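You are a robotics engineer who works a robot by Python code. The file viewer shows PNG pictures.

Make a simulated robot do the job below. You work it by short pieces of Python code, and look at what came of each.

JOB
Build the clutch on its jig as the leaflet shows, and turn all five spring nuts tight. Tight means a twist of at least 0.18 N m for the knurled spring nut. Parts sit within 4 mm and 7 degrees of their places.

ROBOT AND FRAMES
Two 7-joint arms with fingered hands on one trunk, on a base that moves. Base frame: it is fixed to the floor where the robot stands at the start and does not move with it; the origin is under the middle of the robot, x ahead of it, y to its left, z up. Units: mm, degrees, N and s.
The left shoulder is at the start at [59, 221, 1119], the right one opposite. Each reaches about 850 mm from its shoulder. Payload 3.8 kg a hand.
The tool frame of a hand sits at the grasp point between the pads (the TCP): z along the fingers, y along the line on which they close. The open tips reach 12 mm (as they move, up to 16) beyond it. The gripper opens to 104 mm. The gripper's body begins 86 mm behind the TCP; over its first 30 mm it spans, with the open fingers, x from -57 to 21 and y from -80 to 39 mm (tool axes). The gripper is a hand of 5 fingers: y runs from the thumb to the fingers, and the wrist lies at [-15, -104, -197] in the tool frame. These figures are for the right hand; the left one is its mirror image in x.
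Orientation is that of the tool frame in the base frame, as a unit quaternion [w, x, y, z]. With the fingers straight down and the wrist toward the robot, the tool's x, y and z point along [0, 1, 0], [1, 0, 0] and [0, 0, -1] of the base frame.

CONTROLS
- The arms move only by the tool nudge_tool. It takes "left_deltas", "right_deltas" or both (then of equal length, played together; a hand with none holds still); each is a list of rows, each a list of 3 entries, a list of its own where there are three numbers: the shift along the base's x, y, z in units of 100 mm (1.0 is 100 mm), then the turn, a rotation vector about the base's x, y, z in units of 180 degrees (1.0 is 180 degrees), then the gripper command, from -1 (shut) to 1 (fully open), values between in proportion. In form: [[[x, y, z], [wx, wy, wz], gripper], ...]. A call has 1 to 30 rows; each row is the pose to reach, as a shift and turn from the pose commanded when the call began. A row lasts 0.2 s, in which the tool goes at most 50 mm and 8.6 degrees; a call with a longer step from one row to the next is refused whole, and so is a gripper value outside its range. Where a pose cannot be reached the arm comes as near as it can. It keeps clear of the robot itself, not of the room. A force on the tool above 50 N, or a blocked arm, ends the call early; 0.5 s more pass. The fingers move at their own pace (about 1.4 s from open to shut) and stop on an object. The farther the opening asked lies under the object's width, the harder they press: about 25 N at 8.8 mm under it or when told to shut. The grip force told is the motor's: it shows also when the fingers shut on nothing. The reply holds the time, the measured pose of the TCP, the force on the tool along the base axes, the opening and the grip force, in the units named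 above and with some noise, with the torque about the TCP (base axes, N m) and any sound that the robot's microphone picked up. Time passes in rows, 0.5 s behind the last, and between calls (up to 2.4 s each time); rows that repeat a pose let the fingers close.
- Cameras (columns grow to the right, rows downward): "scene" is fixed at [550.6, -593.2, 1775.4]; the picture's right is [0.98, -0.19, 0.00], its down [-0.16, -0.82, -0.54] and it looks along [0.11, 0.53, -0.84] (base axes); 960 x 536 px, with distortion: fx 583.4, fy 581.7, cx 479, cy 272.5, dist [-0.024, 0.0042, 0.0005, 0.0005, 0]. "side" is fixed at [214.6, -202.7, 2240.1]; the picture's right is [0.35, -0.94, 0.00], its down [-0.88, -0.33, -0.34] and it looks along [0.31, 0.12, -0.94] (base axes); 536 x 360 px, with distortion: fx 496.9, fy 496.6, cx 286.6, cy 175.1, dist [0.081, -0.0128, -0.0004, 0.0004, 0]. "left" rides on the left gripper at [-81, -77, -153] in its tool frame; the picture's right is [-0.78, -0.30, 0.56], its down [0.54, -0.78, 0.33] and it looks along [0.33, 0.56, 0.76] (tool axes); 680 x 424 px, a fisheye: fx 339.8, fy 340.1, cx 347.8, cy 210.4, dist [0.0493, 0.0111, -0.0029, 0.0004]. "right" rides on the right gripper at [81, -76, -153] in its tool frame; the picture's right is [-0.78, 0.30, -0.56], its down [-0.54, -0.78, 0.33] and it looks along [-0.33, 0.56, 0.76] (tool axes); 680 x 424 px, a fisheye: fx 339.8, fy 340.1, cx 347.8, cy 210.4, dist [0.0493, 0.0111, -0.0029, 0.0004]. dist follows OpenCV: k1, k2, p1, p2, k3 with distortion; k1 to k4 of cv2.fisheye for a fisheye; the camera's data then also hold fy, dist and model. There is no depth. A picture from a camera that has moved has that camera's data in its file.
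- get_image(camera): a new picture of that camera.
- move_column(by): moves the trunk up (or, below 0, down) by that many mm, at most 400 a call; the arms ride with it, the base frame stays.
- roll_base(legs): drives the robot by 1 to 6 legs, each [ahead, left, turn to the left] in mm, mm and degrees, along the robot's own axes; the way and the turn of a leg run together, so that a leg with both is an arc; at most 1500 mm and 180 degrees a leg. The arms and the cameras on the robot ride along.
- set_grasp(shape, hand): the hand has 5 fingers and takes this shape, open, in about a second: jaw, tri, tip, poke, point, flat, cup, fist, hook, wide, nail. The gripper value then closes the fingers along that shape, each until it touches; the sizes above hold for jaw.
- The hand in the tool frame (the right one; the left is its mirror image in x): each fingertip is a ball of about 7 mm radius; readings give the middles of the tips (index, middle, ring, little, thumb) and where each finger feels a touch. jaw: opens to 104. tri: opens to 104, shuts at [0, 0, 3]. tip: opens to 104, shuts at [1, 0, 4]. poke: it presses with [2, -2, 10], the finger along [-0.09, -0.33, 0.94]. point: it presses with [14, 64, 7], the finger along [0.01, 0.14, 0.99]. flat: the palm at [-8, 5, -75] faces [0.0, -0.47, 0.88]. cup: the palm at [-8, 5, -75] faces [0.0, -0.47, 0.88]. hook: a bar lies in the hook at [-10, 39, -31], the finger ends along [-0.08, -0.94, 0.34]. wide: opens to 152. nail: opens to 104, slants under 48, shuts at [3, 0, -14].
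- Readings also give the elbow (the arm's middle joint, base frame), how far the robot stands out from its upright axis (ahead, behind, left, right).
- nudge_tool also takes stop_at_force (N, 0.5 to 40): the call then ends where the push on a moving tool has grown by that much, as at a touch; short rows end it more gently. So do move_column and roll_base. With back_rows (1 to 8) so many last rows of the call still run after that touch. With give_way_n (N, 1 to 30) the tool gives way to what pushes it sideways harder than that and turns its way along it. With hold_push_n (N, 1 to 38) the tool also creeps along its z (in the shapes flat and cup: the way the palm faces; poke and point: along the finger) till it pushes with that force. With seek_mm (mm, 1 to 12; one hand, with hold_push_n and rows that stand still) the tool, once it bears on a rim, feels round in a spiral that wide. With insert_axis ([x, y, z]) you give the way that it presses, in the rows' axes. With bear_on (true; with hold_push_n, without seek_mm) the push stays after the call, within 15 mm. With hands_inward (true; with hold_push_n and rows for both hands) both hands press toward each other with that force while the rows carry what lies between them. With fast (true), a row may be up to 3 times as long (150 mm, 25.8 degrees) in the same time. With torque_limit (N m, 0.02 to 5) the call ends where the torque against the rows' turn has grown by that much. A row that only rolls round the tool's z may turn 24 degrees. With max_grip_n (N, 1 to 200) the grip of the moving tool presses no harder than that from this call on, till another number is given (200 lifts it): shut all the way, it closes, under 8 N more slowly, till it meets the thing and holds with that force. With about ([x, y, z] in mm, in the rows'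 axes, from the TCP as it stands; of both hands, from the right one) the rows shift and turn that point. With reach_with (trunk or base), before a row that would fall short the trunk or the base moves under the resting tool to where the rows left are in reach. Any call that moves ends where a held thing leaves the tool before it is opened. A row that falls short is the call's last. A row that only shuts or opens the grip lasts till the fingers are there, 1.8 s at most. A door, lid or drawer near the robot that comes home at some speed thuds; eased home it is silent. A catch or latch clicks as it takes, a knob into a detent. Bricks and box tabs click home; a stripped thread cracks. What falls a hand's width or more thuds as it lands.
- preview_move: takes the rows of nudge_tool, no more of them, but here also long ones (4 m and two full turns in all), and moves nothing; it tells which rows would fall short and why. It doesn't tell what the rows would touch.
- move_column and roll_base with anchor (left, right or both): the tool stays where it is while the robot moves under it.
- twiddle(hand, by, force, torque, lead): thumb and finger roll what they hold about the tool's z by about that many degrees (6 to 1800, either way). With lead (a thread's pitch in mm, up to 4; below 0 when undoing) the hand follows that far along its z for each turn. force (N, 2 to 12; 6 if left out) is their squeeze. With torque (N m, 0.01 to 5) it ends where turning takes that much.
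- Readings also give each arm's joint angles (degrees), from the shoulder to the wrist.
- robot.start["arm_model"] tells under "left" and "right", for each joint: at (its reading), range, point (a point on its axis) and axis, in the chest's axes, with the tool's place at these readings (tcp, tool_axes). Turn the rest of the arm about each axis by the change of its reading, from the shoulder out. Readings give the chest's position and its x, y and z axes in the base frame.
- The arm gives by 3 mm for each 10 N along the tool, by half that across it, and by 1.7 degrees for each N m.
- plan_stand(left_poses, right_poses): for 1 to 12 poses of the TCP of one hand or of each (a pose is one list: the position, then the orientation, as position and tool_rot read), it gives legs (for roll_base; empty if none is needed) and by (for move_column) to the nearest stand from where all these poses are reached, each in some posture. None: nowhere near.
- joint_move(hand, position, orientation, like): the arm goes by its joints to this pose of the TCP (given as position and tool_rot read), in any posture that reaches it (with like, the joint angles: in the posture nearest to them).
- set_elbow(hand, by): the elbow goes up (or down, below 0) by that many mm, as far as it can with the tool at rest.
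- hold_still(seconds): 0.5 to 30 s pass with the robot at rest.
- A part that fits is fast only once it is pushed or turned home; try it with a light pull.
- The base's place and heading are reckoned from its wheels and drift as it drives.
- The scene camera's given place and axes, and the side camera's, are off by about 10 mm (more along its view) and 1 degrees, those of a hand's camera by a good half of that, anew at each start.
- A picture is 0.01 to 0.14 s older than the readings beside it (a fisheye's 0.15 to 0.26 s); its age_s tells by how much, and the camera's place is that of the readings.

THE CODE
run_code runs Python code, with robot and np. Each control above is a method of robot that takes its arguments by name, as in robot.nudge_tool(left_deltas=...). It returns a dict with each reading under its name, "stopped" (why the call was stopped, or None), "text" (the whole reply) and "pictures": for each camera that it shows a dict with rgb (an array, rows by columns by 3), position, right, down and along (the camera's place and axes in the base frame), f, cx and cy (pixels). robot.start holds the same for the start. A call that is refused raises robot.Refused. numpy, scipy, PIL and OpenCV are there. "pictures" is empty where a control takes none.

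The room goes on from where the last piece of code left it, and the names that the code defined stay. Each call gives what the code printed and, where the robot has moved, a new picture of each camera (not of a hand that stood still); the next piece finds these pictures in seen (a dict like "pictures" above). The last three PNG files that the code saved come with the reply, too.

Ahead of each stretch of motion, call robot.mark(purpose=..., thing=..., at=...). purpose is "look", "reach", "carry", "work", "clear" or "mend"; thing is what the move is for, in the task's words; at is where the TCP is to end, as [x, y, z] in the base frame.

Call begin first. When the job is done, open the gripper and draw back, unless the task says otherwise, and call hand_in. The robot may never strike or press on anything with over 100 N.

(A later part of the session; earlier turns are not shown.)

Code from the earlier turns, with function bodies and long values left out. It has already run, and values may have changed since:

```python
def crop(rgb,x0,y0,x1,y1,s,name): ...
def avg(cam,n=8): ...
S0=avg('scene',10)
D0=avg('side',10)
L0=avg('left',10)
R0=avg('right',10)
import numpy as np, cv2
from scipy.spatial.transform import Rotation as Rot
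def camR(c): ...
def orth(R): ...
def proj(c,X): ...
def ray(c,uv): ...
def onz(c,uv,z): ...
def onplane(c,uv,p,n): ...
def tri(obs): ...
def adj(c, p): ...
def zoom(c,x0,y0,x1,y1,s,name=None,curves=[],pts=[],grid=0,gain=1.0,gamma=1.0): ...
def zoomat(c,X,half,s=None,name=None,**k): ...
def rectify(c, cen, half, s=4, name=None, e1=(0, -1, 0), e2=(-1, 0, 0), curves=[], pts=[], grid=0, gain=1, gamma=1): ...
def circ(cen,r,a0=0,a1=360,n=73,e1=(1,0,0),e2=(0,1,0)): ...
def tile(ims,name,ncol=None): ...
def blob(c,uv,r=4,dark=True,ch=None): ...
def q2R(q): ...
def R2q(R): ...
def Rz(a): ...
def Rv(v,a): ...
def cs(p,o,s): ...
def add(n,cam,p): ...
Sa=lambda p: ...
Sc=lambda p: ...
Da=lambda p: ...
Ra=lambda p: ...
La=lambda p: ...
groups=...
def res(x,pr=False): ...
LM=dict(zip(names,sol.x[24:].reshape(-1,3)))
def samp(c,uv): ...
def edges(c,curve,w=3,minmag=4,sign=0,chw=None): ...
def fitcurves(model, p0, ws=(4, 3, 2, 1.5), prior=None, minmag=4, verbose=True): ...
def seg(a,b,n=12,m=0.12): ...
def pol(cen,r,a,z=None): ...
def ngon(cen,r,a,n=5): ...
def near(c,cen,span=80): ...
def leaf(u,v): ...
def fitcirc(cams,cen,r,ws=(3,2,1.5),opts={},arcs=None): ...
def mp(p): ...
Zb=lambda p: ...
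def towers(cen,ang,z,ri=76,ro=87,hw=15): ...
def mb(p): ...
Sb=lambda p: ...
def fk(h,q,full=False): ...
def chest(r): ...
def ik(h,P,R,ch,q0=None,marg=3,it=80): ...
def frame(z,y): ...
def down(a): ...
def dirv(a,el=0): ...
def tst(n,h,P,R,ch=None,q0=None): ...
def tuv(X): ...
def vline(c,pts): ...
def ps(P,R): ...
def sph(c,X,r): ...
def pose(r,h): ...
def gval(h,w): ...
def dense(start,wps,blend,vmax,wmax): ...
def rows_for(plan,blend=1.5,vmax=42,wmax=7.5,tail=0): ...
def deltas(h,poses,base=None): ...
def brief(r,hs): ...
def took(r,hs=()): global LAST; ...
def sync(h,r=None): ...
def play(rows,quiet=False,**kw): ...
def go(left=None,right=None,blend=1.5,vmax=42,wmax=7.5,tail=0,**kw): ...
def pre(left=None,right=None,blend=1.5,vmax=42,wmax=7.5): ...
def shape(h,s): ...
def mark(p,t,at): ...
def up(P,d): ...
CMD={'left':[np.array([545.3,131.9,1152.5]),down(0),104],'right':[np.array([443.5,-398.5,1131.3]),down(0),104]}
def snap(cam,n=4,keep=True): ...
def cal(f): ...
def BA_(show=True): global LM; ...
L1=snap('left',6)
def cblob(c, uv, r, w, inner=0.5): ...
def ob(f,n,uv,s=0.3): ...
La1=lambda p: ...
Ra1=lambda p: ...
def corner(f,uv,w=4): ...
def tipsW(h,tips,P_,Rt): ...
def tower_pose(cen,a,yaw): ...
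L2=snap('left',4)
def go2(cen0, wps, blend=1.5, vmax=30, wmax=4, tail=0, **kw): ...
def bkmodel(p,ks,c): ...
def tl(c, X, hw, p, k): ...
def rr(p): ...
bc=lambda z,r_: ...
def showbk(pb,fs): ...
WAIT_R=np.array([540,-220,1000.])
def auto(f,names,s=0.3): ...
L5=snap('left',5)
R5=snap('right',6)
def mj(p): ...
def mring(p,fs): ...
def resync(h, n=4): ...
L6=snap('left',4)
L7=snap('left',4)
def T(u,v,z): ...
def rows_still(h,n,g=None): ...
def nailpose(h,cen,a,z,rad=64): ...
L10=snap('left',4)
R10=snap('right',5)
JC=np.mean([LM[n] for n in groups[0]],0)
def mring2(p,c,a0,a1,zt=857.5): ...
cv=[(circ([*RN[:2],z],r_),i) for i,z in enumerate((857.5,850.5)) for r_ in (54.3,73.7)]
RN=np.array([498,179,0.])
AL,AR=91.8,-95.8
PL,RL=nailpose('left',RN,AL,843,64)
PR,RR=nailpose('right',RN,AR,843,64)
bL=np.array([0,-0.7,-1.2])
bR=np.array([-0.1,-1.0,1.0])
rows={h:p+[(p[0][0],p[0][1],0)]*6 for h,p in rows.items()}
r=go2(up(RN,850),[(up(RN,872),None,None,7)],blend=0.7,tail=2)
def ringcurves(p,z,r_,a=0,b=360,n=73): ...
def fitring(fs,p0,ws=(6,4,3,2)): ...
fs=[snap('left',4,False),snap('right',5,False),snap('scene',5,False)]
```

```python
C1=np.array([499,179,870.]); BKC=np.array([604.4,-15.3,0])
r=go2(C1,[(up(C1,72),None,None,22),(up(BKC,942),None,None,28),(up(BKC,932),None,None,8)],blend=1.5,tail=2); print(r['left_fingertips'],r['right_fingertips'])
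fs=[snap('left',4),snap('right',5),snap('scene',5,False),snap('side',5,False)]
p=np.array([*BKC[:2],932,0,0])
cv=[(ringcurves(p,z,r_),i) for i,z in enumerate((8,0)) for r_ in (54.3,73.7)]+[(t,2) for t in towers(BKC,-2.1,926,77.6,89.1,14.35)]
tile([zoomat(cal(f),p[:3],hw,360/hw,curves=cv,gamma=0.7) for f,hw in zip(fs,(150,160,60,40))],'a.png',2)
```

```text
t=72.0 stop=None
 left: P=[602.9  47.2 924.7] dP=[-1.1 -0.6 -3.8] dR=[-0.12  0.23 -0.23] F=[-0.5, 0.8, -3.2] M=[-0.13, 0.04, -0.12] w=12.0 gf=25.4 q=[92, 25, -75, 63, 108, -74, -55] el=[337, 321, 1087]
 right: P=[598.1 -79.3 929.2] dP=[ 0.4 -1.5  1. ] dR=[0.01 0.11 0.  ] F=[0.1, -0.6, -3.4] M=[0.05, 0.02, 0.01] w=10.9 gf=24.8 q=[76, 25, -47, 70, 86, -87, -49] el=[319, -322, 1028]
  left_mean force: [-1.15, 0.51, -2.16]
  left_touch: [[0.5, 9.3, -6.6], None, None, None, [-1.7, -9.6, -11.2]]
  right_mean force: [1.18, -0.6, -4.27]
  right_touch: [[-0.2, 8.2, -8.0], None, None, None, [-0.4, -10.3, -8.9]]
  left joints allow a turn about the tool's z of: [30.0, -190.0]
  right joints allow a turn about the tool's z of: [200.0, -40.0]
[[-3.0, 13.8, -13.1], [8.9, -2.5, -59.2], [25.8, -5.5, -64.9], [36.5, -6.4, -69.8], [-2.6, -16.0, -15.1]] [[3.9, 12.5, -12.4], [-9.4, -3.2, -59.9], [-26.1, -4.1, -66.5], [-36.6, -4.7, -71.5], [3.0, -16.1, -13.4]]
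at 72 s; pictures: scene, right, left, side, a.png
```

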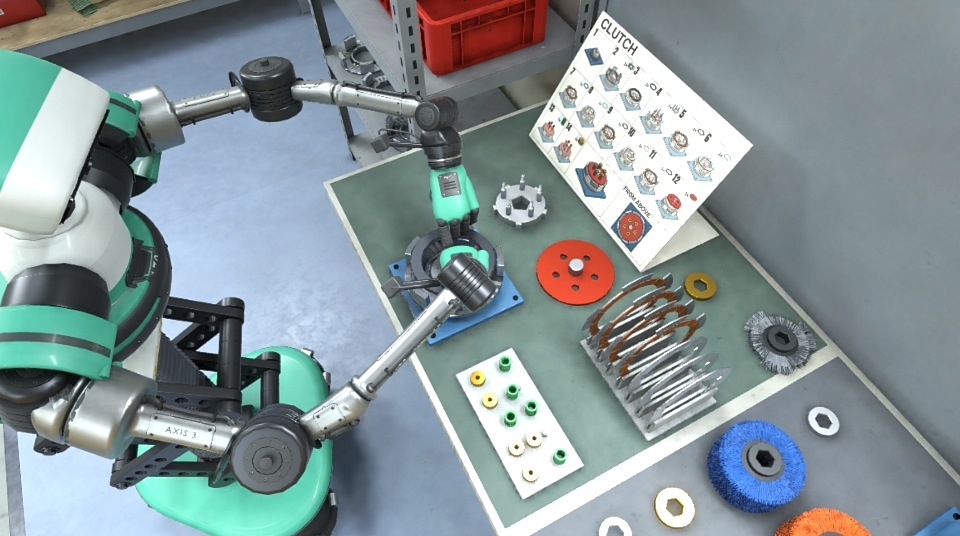

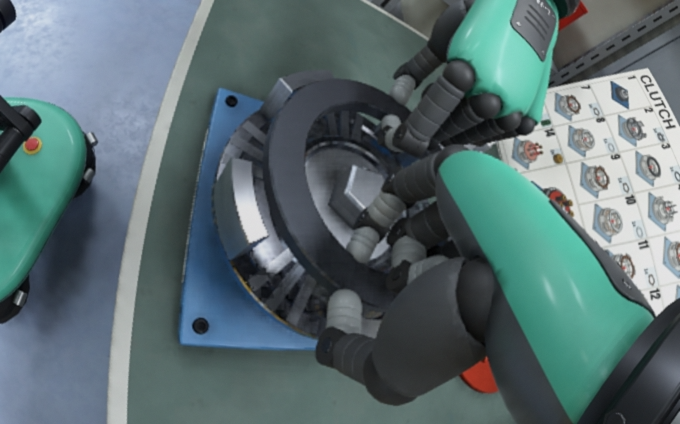

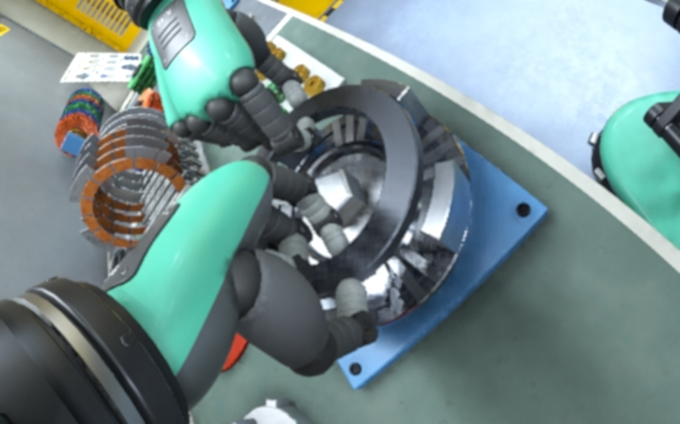

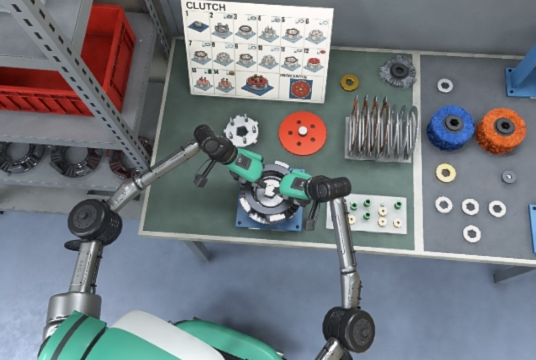

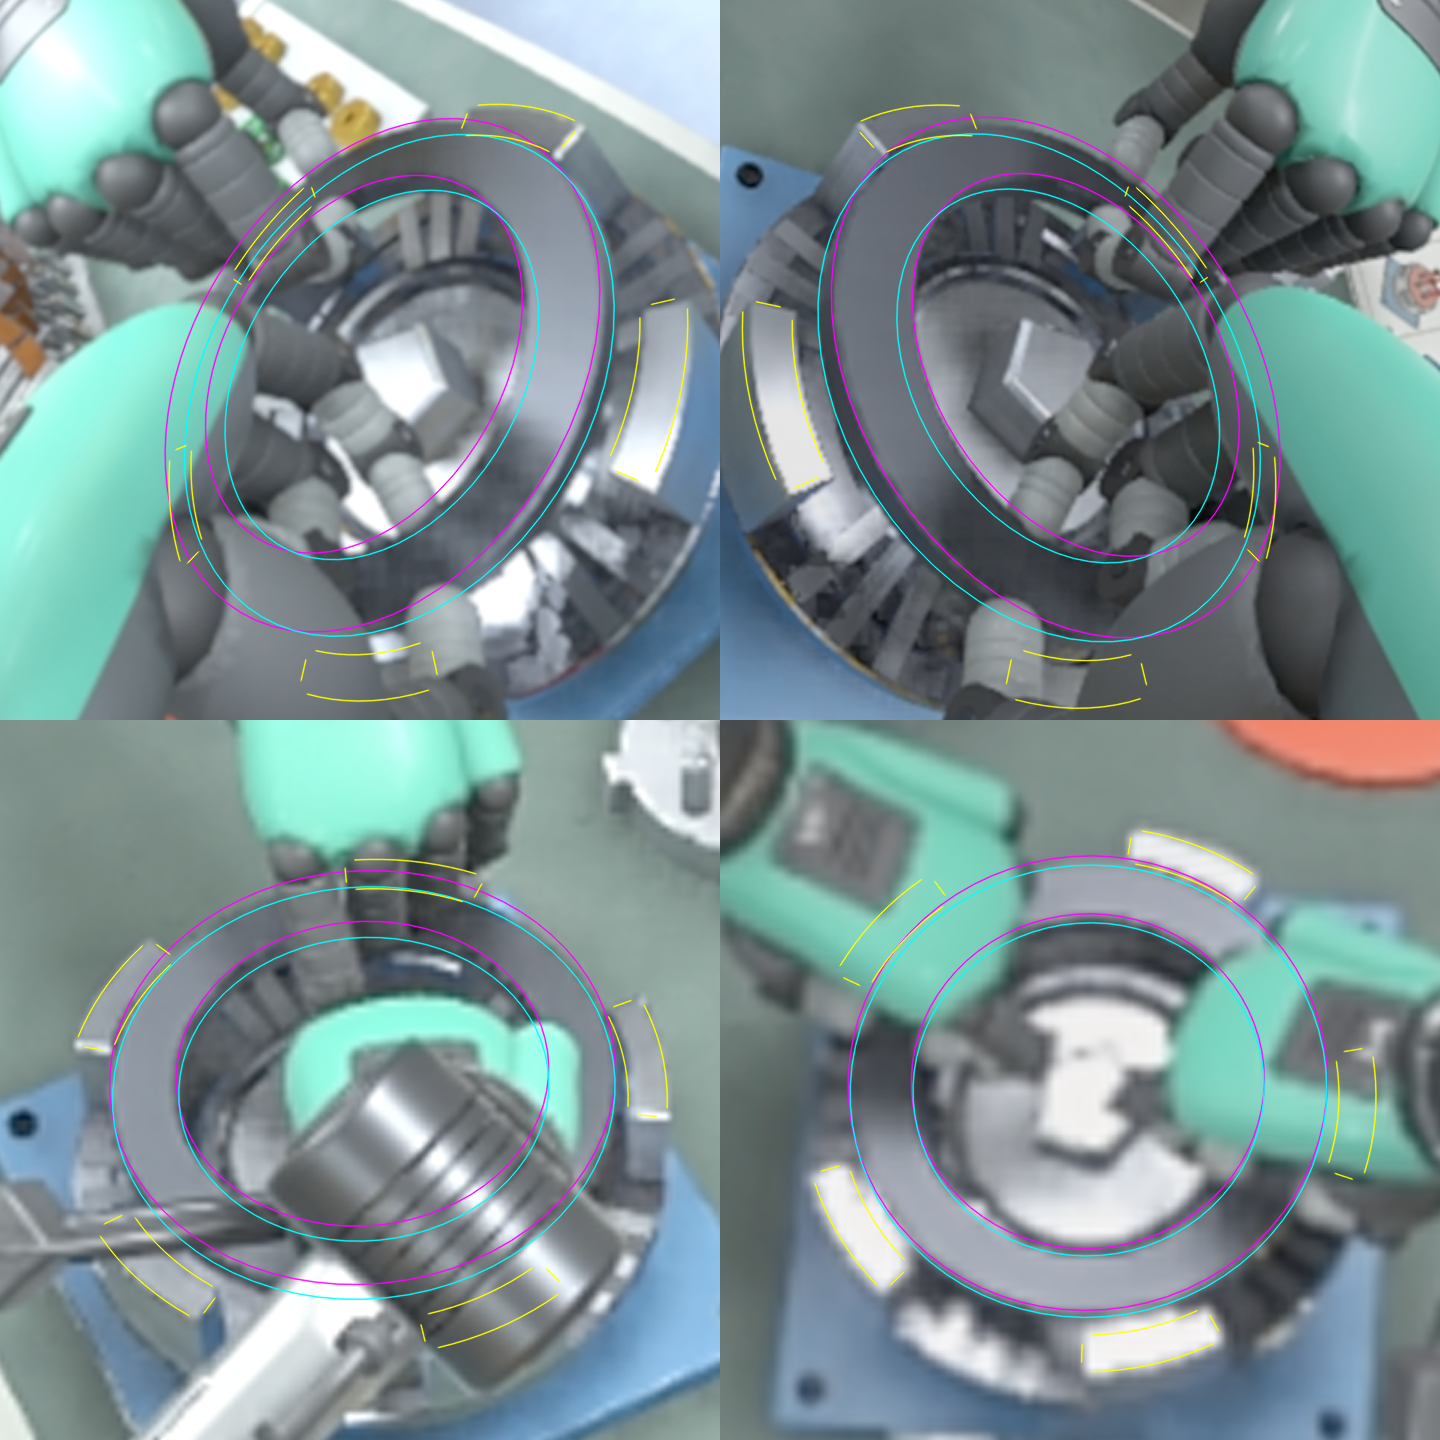

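```python
auto(fs[0],['b_nl','b_fl','j_nl','j_fl']); auto(fs[1],['b_nl','b_nr','j_nl','j_nr','ic_nut'])
sh=np.array([0.5,0.8,0]); a=CMD['left'][0]+sh+[0,0,3]; b=CMD['right'][0]+sh
r=go(left=[(up(a,-4),None,0,4),(up(a,-42),None,0,4)],right=[(up(b,-4),None,0,4),(up(b,-42),None,0,4)],blend=0.3,stop_at_force=4); print(r['left_fingertips'],r['right_fingertips'])
```

```text
b_nl [-0.2  2.3]; b_fl [0.4 1.4]; j_nl [0.  1.7]; j_fl [0.3 1.7]; 
b_nl [2.4 0.3]; b_nr [2.8 1.2]; j_nl [ 1.7 -0.2]; j_nr [3.7 1.2]; ic_nut [1.  0.1]; 
t=74.2 stop=stopped in row 9 (left hand): the force on the tool changed by as much as was asked; the commanded pose now lies on the row's line, as far along as the tool got
 left: P=[605.4  49.  902.7] dP=[ 0.9  0.4 13.2] dR=[-0.12  0.23 -0.23] F=[-1.4, 0.6, -2.3] M=[-0.05, 0.02, -0.09] w=12.0 gf=25.2 q=[91, 26, -77, 63, 108, -72, -56] el=[331, 320, 1079]
 right: P=[598.9 -76.7 903. ] dP=[ 0.7  0.3 16.8] dR=[0.12 0.11 0.11] F=[0.5, -1.1, -3.6] M=[0.07, -0.02, 0.02] w=10.7 gf=24.8 q=[74, 24, -47, 69, 85, -85, -51] el=[317, -321, 1015]
  left_touch: [[-0.4, 9.1, -7.9], None, None, None, [0.0, -9.9, -10.3]]
  right_touch: [[0.3, 7.6, -8.0], None, None, None, [0.0, -11.5, -9.4]]
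  left joints allow a turn about the tool's z of: [30.0, -190.0]
  right joints allow a turn about the tool's z of: [200.0, -40.0]
  stopped in row 9 (left hand): the force on the tool changed by as much as was asked; the commanded pose now lies on the row's line, as far along as the tool got
[[-3.0, 13.8, -13.1], [8.9, -2.5, -59.2], [25.8, -5.5, -64.9], [36.5, -6.4, -69.8], [-2.6, -16.0, -15.1]] [[3.9, 12.5, -12.4], [-9.4, -3.2, -59.9], [-26.1, -4.1, -66.5], [-36.6, -4.7, -71.5], [3.0, -16.1, -13.4]]
at 74 s; pictures: scene, right, left, side
```

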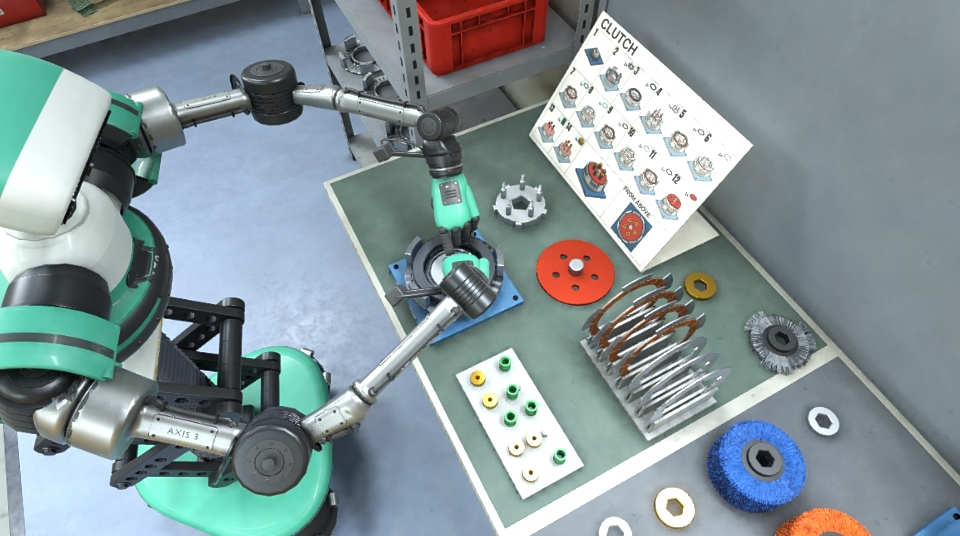

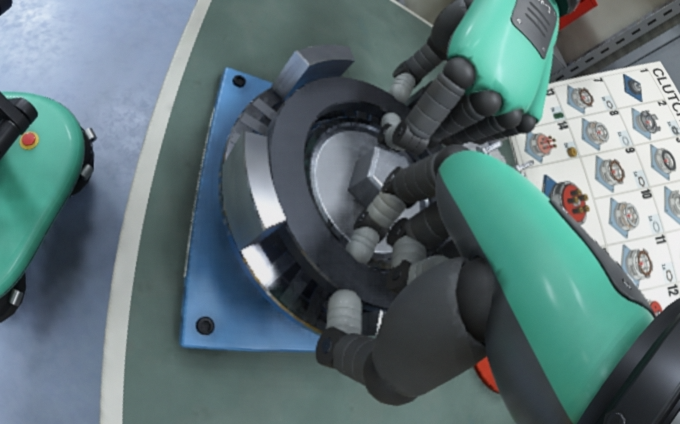

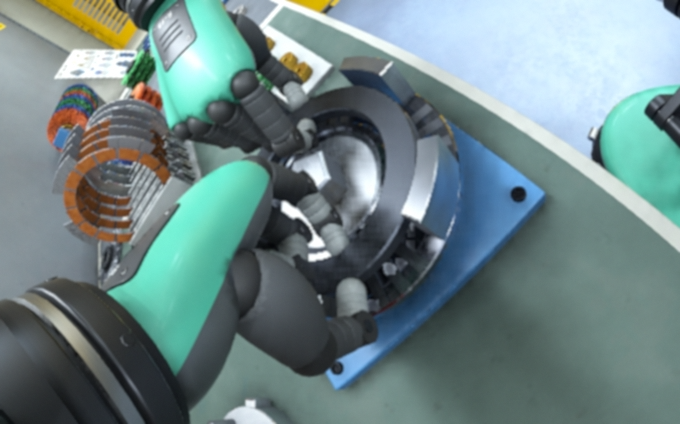

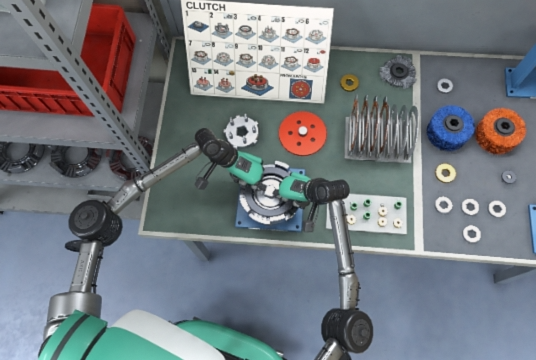

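```python
mark('clear','dark ring',up(CMD['left'][0],70))
r=go(left=[(up(CMD['left'][0],0.5),None,27)],right=[(up(CMD['right'][0],0.5),None,27)],blend=0.1,tail=3)
a,b=CMD['left'][0].copy(),CMD['right'][0].copy()
r=go(left=[(up(a,12),None,27,8),(up(a,50)+[0,12,0],None,27,20),([680,110,1000],down(-30),27)],right=[(up(b,12),None,27,8),(up(b,50)+[0,-12,0],None,27,20),(WAIT_R,down(50),27)])
r=shape('left','wide'); print(r['left_fingertips'],r['left_width'])
```

```text
t=76.2 stop=None
 left: P=[605.1  49.1 903.4] dP=[-0.3  0.1  0.2] dR=[ 0.   -0.11  0.11] F=[-2.1, 4.2, 1.5] M=[-0.15, -0.05, -0.07] w=26.9 gf=0.1 q=[91, 26, -77, 63, 108, -72, -56] el=[331, 320, 1079]
 right: P=[598.4 -76.5 904.6] dP=[-0.5  0.2  1.1] dR=[-0.12 -0.11 -0.  ] F=[-1.4, -2.5, 1.3] M=[0.1, 0.0, 0.07] w=27.4 gf=0.0 q=[74, 24, -47, 69, 85, -85, -51] el=[317, -321, 1015]
  left_mean force: [-1.64, 3.63, 1.07]
  left_touch: [[0.9, 45.3, -21.1], None, None, None, None]
  right_mean force: [-1.11, -1.95, 0.49]
  right_touch: [[-1.3, 45.4, -19.8], None, None, None, None]
  left joints allow a turn about the tool's z of: [30.0, -190.0]
  right joints allow a turn about the tool's z of: [200.0, -40.0]
t=79.2 stop=None
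 left: P=[ 678.6  110.7 1000.6] dP=[-1.4  0.7  0.6] dR=[ 0.04  0.16 -0.1 ] F=[-0.4, -0.4, 0.1] M=[-0.02, 0.02, 0.02] w=27.6 gf=0.1 q=[106, 32, -85, 69, 87, -62, 8] el=[322, 350, 1146]
 right: P=[ 539.8 -222.   999.3] dP=[-0.2 -2.  -0.7] dR=[-0.15 -0.07 -0.13] F=[-0.3, -0.3, -0.6] M=[0.01, 0.01, 0.01] w=27.4 gf=0.0 q=[68, 54, -34, 101, 84, -85, -14] el=[232, -447, 1037]
  left joints allow a turn about the tool's z of: [50.0, -100.0]
  right joints allow a turn about the tool's z of: [200.0, -140.0]
[[-6.2, 80.2, -14.0], [10.8, 77.4, -9.7], [30.5, 75.5, -10.6], [46.0, 67.6, -27.9], [-0.6, -83.0, -12.9]] 147.3
at 80 s; pictures: scene, right, left, side
```

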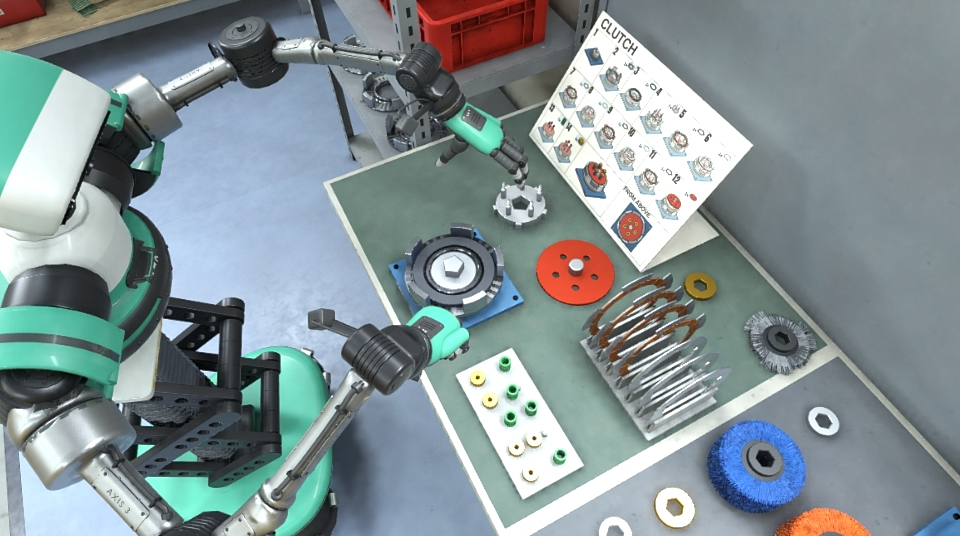

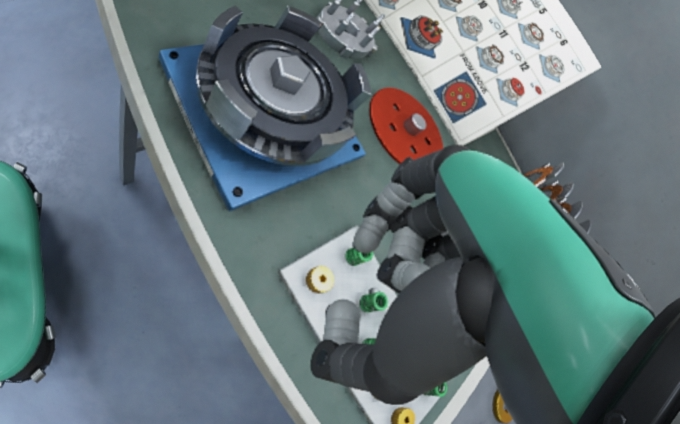

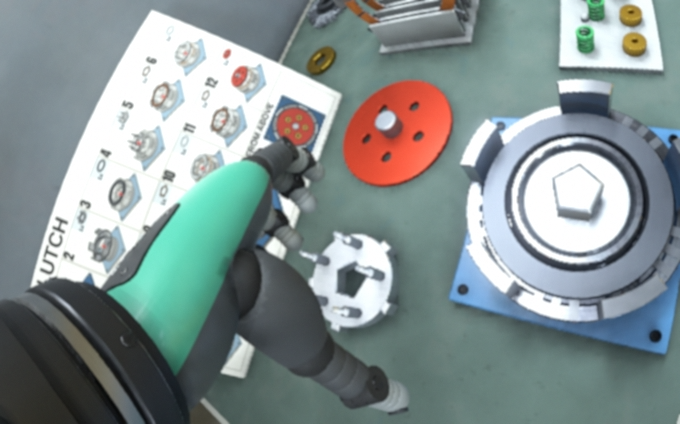

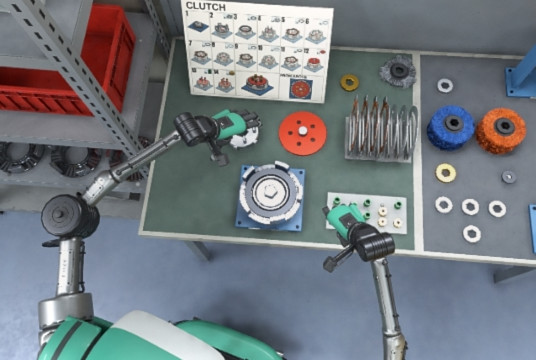

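```python
L11=snap('left',4); R11=snap('right',5); S11=snap('scene',5,False)
auto(L11,['b_fl','b_nl','t_fl','t_nl','h1','h4','h5','l_br','ic_red','l_tr']); auto(R11,['b_nl','b_nr','b_fr','j_nr','n1','t_nl','ic_red','l_tr'])
BA_(); JC=np.mean([LM[n] for n in groups[0]],0)
cL,cR,cS=cal(L11),cal(R11),cal(S11)
CS=[cal(f) for f in (S0,D0,L0,R0,L5,R5)]+[cL,cR]
pent=fitcurves(lambda p:[(c,seg(*ngon(p[:3],p[3],p[4])[k:k+2],8,0.2)) for c in CS for k in range(5)],[JC[0],JC[1],JC[2]+59,18.5,-1.3],(2,1.5))
bk=fitcurves(lambda p:[(c,t) for c in (cL,cR,cS) for t in towers(p[:2],p[2],p[3],p[4],p[5],p[6])],[JC[0],JC[1],-1.7,JC[2]+66,77,88.5,14.4],(4,3,2,1.5))
hubp=fitcurves(lambda p:[(cal(f),seg(*ngon(p[:3],p[3],p[4])[k:k+2],10,0.2)) for f in (S0,L1,L2,L6,L7,L11) for k in range(5)],[767.6,143.3,864.6,20.4,0.6],(2,1.5))
rg=fitcurves(lambda p:[(c,circ(p[:3],r_,n=60)) for c in (cL,cR,cS) for r_ in (54.5,73.5)],[604,-15,899],(3,2,1.5))
cv=[(t,0) for t in towers(bk[:2],*bk[2:])]+[(circ(rg,73.5),1),(circ(rg,54.5),1),(ngon(pent[:3],pent[3],pent[4]),2)]
tile([zoomat(c,up(JC,45),hw,360/hw,curves=cv,gamma=g) for c,hw,g in ((cL,130,1.3),(cR,100,0.7))],'a.png',2)
```

```text
b_fl [1.  0.5]; b_nl [-0.6 -0.1]; t_fl [0.  1.2]; t_nl [-0.9  1.8]; h1 [0.8 0.6]; h4 [0.6 0.7]; h5 [0.7 0.7]; l_br [0.6 0.3]; ic_red [0.8 0.8]; l_tr [1.2 0.5]; 
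b_nl [ 0.1 -1. ]; b_nr [-0.3 -1. ]; b_fr [-0.6 -0.9]; j_nr [ 0.2 -0.8]; n1 [-0.3 -0.9]; t_nl [-0.4 -1.3]; ic_red [-0.7 -0.5]; l_tr [-0.8 -0.5]; 
scene [-1.83  5.95 -3.15  0.61 -0.61  0.38] +- [2.04 2.31 1.83 0.12 0.1  0.09]
side [ 2.57  2.82 -6.16  0.35  0.17 -0.08] +- [4.1  4.5  2.24 0.18 0.16 0.08]
left [ 0.1  -2.34 -5.73 -0.14  0.07  0.54] +- [0.69 0.57 0.98 0.1  0.11 0.09]
right [ 2.67 -1.42 14.93 -0.39 -0.03  0.27] +- [0.65 0.68 0.97 0.1  0.08 0.08]
frame devs [[ 0.03 -0.35 -0.27  0.05  0.02  0.  ]
 [-1.11 -0.21  0.09 -0.02 -0.06  0.03]
 [-0.78 -0.05 -0.76  0.02 -0.02 -0.  ]
 [ 0.04  0.4  -0.28 -0.06  0.09 -0.03]]
jig [604.46 -14.46 859.44] +- [0.5  0.43 1.07]
fit [604.11 -14.45 918.79  18.05  -1.68] n 299 med 0.27 inl 0.82
fit [604.71 -15.27  -2.14 925.36  77.75  89.71  14.37] n 379 med 0.32 inl 0.81
fit [767.9  142.85 864.53  20.55   0.69] n 294 med 0.17 inl 0.88
fit [604.99 -14.59 902.06] n 342 med 0.31 inl 0.71
at 80 s; pictures: a.png
```

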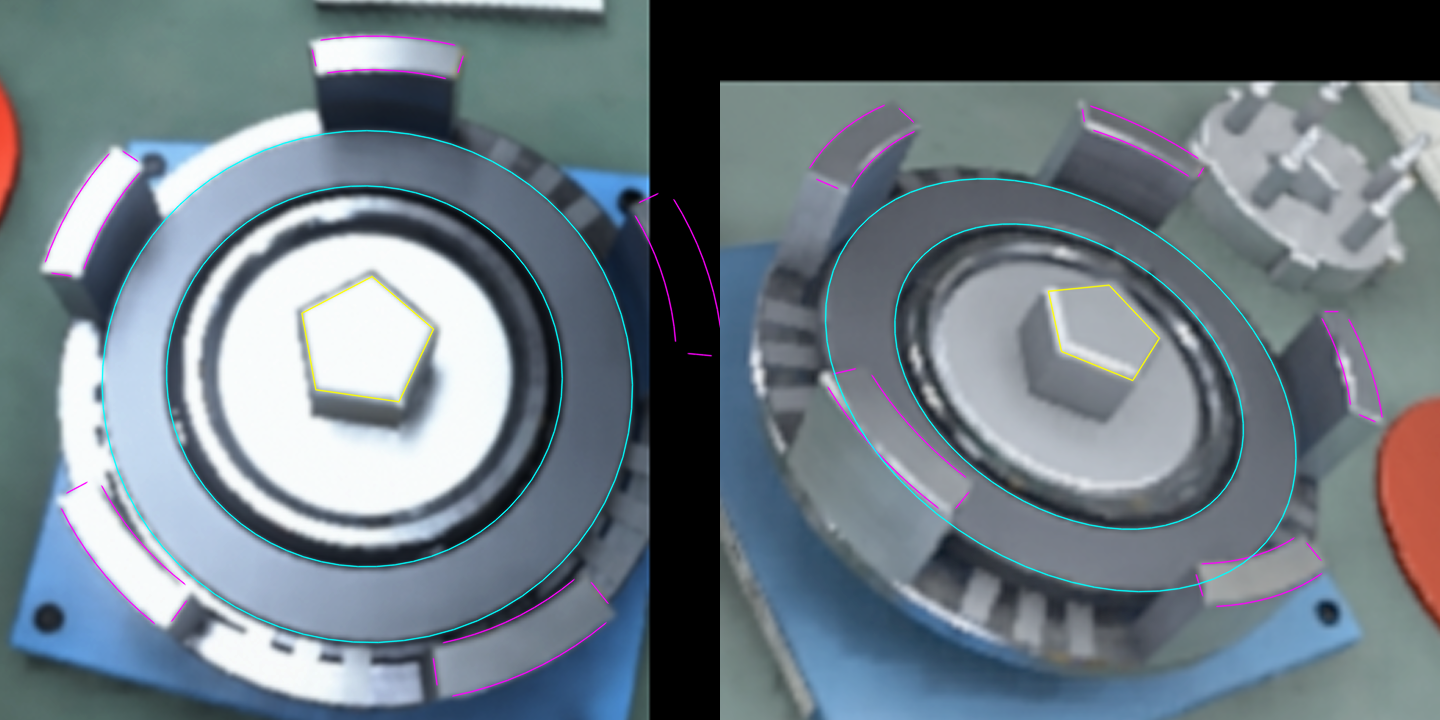

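```python
HA=0.7; Rh=down(HA+36+21.5-72); PH=np.array([767.9,142.9,863.4])-1.5*Rh[:,0]-1.0*Rh[:,1]
CMD['left'][0]=CMD['left'][0]+[-0.8,0.5,0.3]
mark('reach','hub',PH)
r=go(left=[(up(PH,85),Rh,122),(up(PH,25),None,116,22),(up(PH,4),None,114,10)],tail=1); print(r['left_fingertips'])
```

```text
t=82.6 stop=None
 left: P=[766.9 142.3 866.2] dP=[ 0.33  0.62 -1.2 ] dR=[0.04 0.32 0.15] F=[0.4, -0.6, 0.0] M=[-0.01, 0.02, -0.01] w=113.1 gf=0.0 q=[94, 13, -85, 32, 80, -50, 6] el=[349, 256, 1087]
  left joints allow a turn about the tool's z of: [10.0, -40.0]
[[-6.8, 64.0, 0.1], [11.0, 64.1, 0.5], [27.8, 65.0, -2.8], [42.6, 61.9, -22.7], [-0.4, -65.2, -1.8]]
at 83 s; pictures: scene, left, side
```

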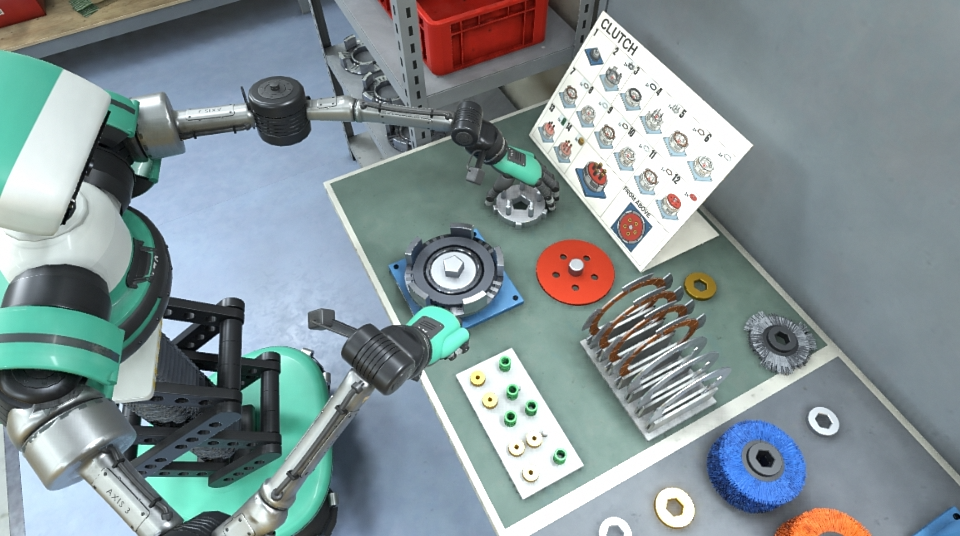

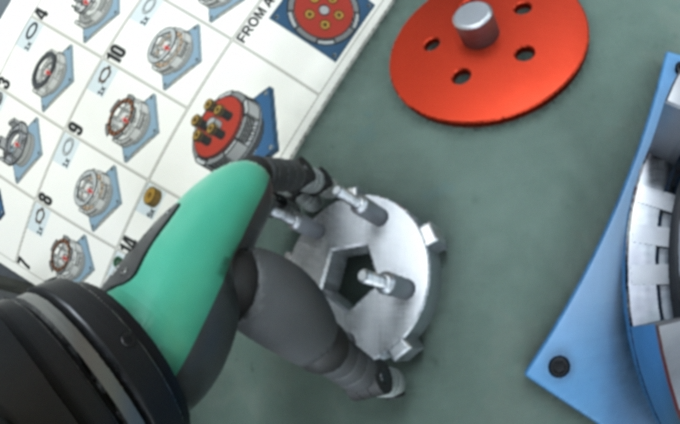

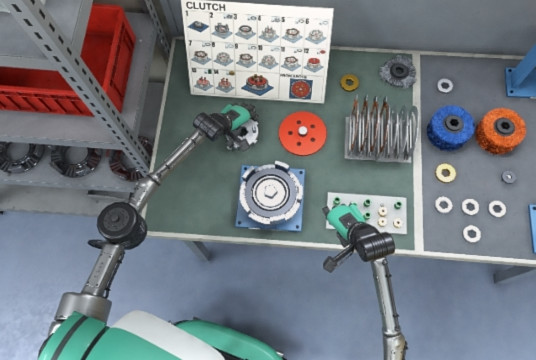

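```python
L12=snap('left',4); auto(L12,['b_fl','j_fl','h1','h5','h4','ic_nut'])
r=go(left=[(up(PH,-1.0),None,110,5),(None,None,88)],blend=0.3,tail=3); print(r['left_fingertips'])
```

```text
b_fl [-0.2 -0.5]; j_fl [0.1 0.6]; h1 [-0.2  0.5]; h5 [-0.5  0.7]; h4 [-0.3  1.1]; ic_nut [0.3 0.5]; 
t=84.5 stop=None
 left: P=[766.5 141.8 864.1] dP=[-0.07  0.12  1.7 ] dR=[-0.07  0.09 -0.01] F=[0.7, -0.2, 2.3] M=[-0.09, -0.04, 0.03] w=96.0 gf=23.5 q=[94, 13, -85, 32, 80, -50, 6] el=[349, 259, 1086]
  left_mean force: [-0.15, 0.5, 3.06]
  left_touch: [[-6.6, 49.3, -3.4], [10.3, 48.9, 3.8], None, None, [-0.2, -50.7, -4.3]]
  right_mean force: [0.16, 0.15, 0.17]
  left joints allow a turn about the tool's z of: [10.0, -40.0]
[[-6.0, 57.3, 2.4], [10.5, 54.2, 4.5], [26.9, 50.0, 0.4], [41.7, 50.6, -16.8], [0.7, -56.6, 1.7]]
at 85 s; pictures: scene, left, side
```

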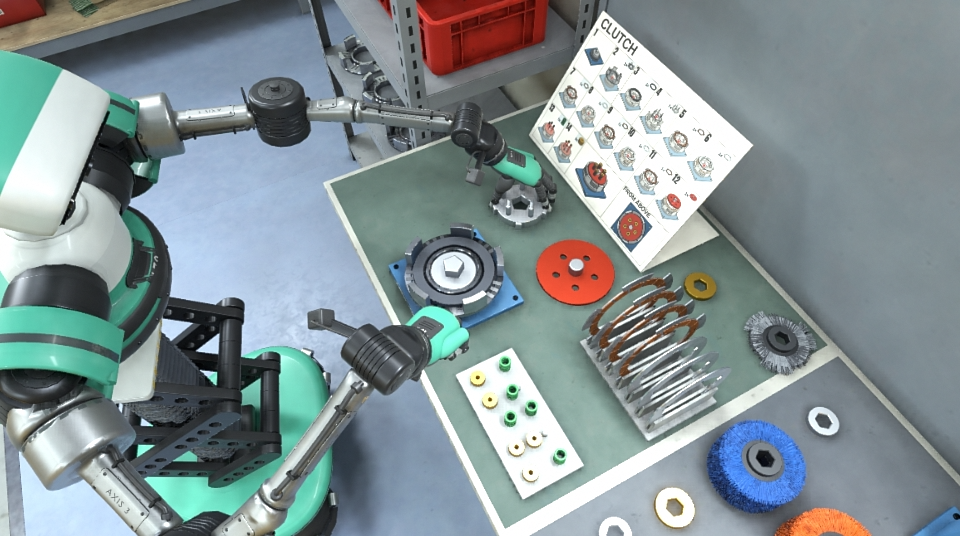

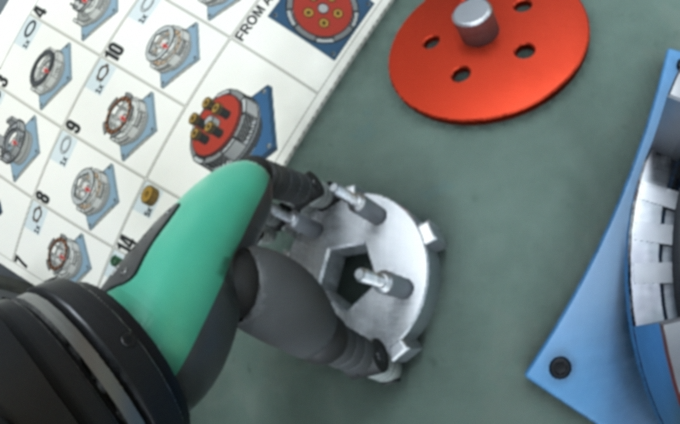

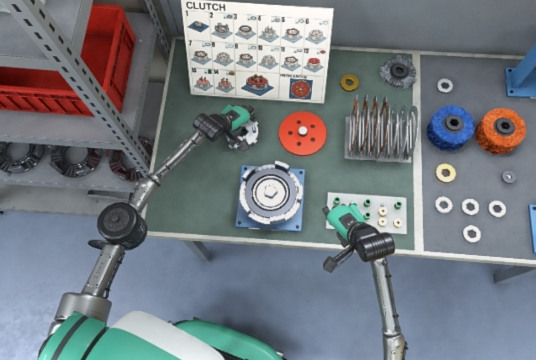

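```python
PC=np.array([604.2,-14.5,0.]); PA=-1.7
Hc0=np.array([767.9,142.9,850.2]); P0,R0_=np.array([766.7,142.0,863.5]),CMD['left'][1].copy()
CMD['left'][0]=np.array([766.7,142.0,862.4])
def hubat(c,a): Q=Rz(a-HA); return c+Q@(P0-Hc0),Q@R0_
Pa,Ra_=hubat(up(PC,946),PA); Pb,_=hubat(up(PC,928),PA)
mark('carry','hub',hubat(up(PC,901),PA)[0])
r=go(left=[(up(P0,14),None,84,8),(up(P0,95)+[-15,-10,0],None,84,25),(Pa,Ra_,84,32),(Pb,None,84,10)],tail=2); print(r['left_fingertips'])
fs=[snap('left',4),snap('right',5),snap('scene',5,False)]
def hubmodel(p):
    Q=Rot.from_rotvec(np.radians([p[4],p[5],0])).as_matrix(); W=lambda X:np.atleast_2d(X)@Q.T+p[:3]
    return W
def hubcurves(p,H=15.5):
    W=hubmodel(p); g=ngon([0,0,H],20.5,p[3])
    o=[(W(g),2),(W(circ([0,0,H],50)),0),(W(circ([0,0,0],50)),1)]
    for k in range(5): o.append((W(np.array([pol([0,0,H],37.6,p[3]+72*k),pol([0,0,H+43],37.6,p[3]+72*k)])),3))
    return o
p=np.array([*PC[:2],927,PA,0,0])
tile([zoomat(cal(f),up(p[:3],20),hw,360/hw,curves=hubcurves(p),gamma=g) for f,hw,g in zip(fs,(120,75,45),(1,0.8,0.8))],'a.png',2)
```

```text
t=88.3 stop=None
 left: P=[603.8 -15.7 940.6] dP=[ 0.84 -0.35 -0.7 ] dR=[ 0.3   0.37 -0.06] F=[-0.2, 0.3, -4.5] M=[0.01, 0.0, 0.03] w=97.6 gf=24.9 q=[106, 23, -94, 88, 66, -66, 55] el=[339, 310, 1148]
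  left_mean force: [0.09, -0.11, -5.12]
  left_touch: [[-6.4, 50.9, 0.7], [9.6, 50.2, 5.3], [25.0, 44.3, 1.9], None, [-0.6, -48.3, -3.5]]
  right_mean force: [-0.18, -0.31, 0.2]
  left joints allow a turn about the tool's z of: [100.0, -100.0]
[[-5.8, 55.8, 4.0], [10.9, 54.3, 4.6], [27.4, 49.6, 0.8], [41.7, 50.6, -16.8], [1.7, -56.5, 2.6]]
at 88 s; pictures: scene, left, side, a.png
```

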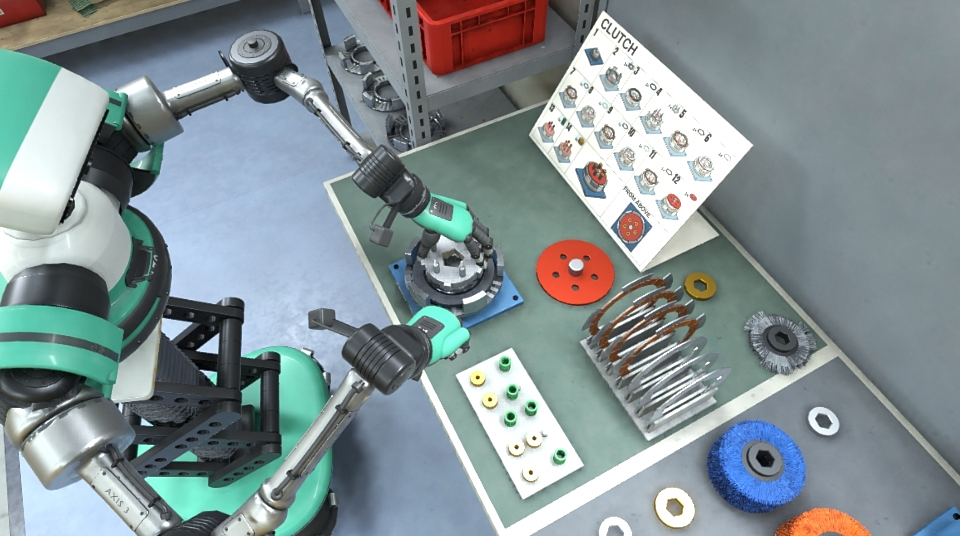

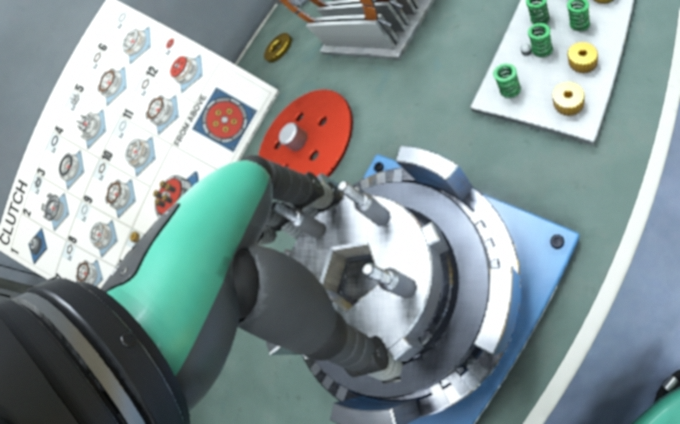

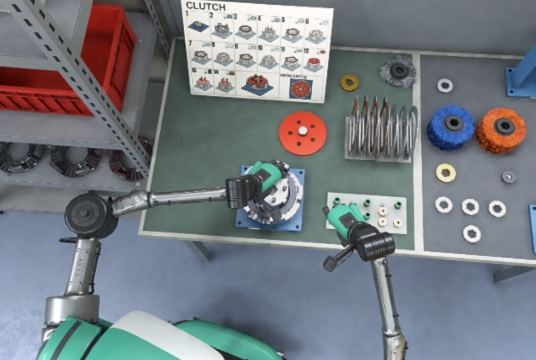

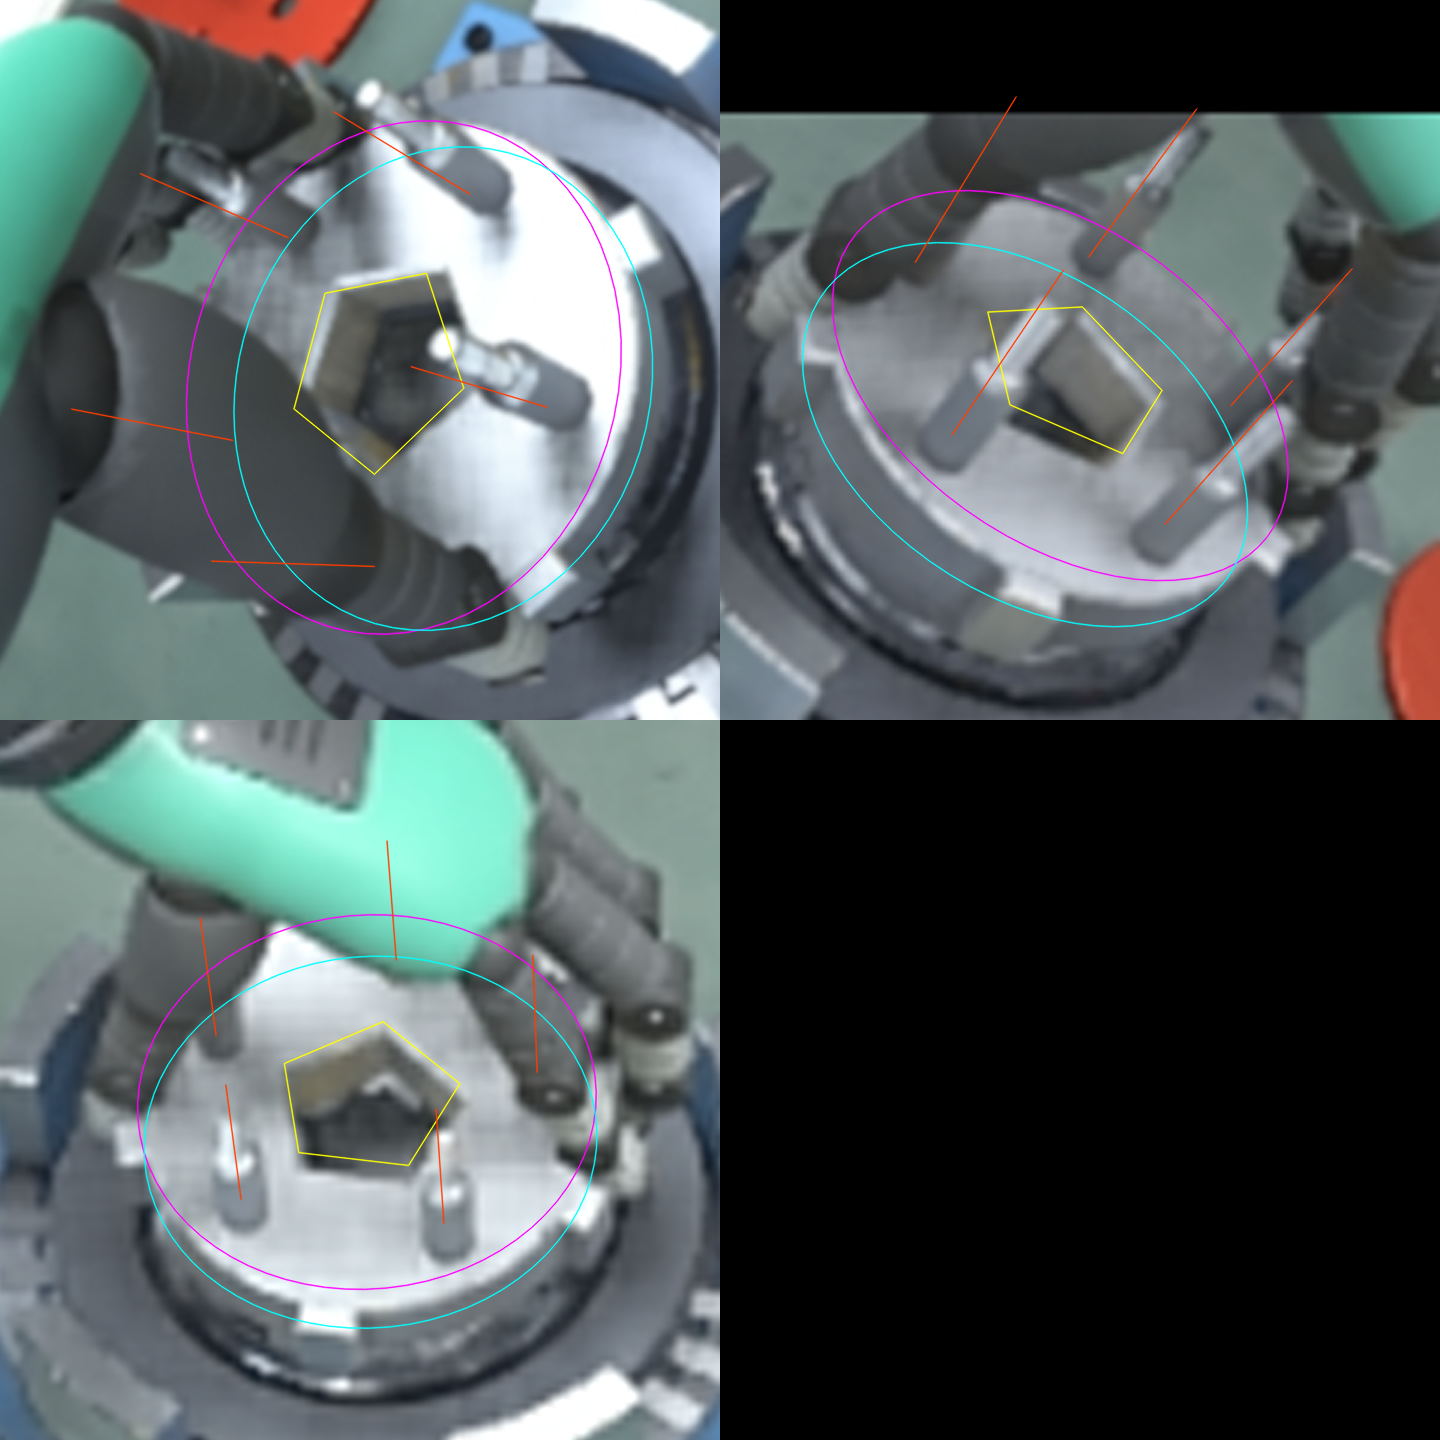

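```python
auto(fs[0],['b_nr','b_fr','j_nr','t_fl','t_nl','n1','n2','l_br','ic_red']); auto(fs[1],['b_nl','b_nr','b_fr','j_nr','n1','t_nl','ic_red','l_tr'])
BA_(False); JC=np.mean([LM[n] for n in groups[0]],0)
def cylsides(c,A,B,r,n=6):
    A=np.asarray(A,float); B=np.asarray(B,float); ax=(B-A)/np.linalg.norm(B-A); v=(A+B)/2-c['position']; s=np.cross(ax,v); s/=np.linalg.norm(s)
    return [seg(A+s*r,B+s*r,n,0),seg(A-s*r,B-s*r,n,0)]
# stud tips and shoulders by hand from the close views
zoom(L6,480,0,680,230,6,'b.png',grid=10)
def hubfit_model(p,views,H=15.5,Rs=37.6,rp=4.6):
    W=hubmodel(p); o=[]
    for c,studs,pk,arc in views:
        g=W(ngon([0,0,H-0.5],20.5,p[3]))
        o+=[(c,seg(g[k],g[k+1],8,0.2)) for k in pk]
        for k in studs:
            A,B=W(np.array([pol([0,0,H+3],Rs,p[3]+72*k),pol([0,0,H+18],Rs,p[3]+72*k)])); o+=[(c,s) for s in cylsides(c,A,B,rp)]
    return o
q=fitcurves(lambda q:hubfit_model([q[0],q[1],850.2,q[2],0,0],[(cal(f),range(5),range(5),None) for f in (L1,L6,L7)],q[3],q[4],q[5]),[767.9,142.9,0.7,15.5,37.6,4.6],(3,2,1.5))
pp=[q[0],q[1],850.2,q[2],0,0]
cv=hubcurves(pp,q[3])+[(circ(pol([q[0],q[1],850.2+q[3]+z],q[4],q[2]+72*k),r_),4) for k in range(5) for z,r_ in ((22,4.6),(43,3))]
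zoom(cal(L7),490,0,680,230,6,'a.png',curves=cv);
```

```text
b_nr [ 0.8 -0.9]; b_fr [ 0.2 -0.8]; j_nr [ 0.1 -0.5]; t_fl [ 0.9 -1.5]; t_nl [ 0.2 -0.8]; n1 [ 0.7 -1.3]; n2 [ 0.9 -1.4]; l_br [-0.4 -1.4]; ic_red [-0.3 -1.1]; 
b_nl [-0.4 -0.5]; b_nr [-0.6 -0.7]; b_fr [-0.8 -0.6]; j_nr [-0.  -0.2]; n1 [-0.7 -0.7]; t_nl [-0.5 -0.8]; ic_red [-0.8 -0.2]; l_tr [-0.7 -0.3]; 
fit [767.99 142.72   0.32  14.7   37.97   5.29] n 284 med 0.11 inl 0.92
at 88 s; pictures: b.png, a.png
```

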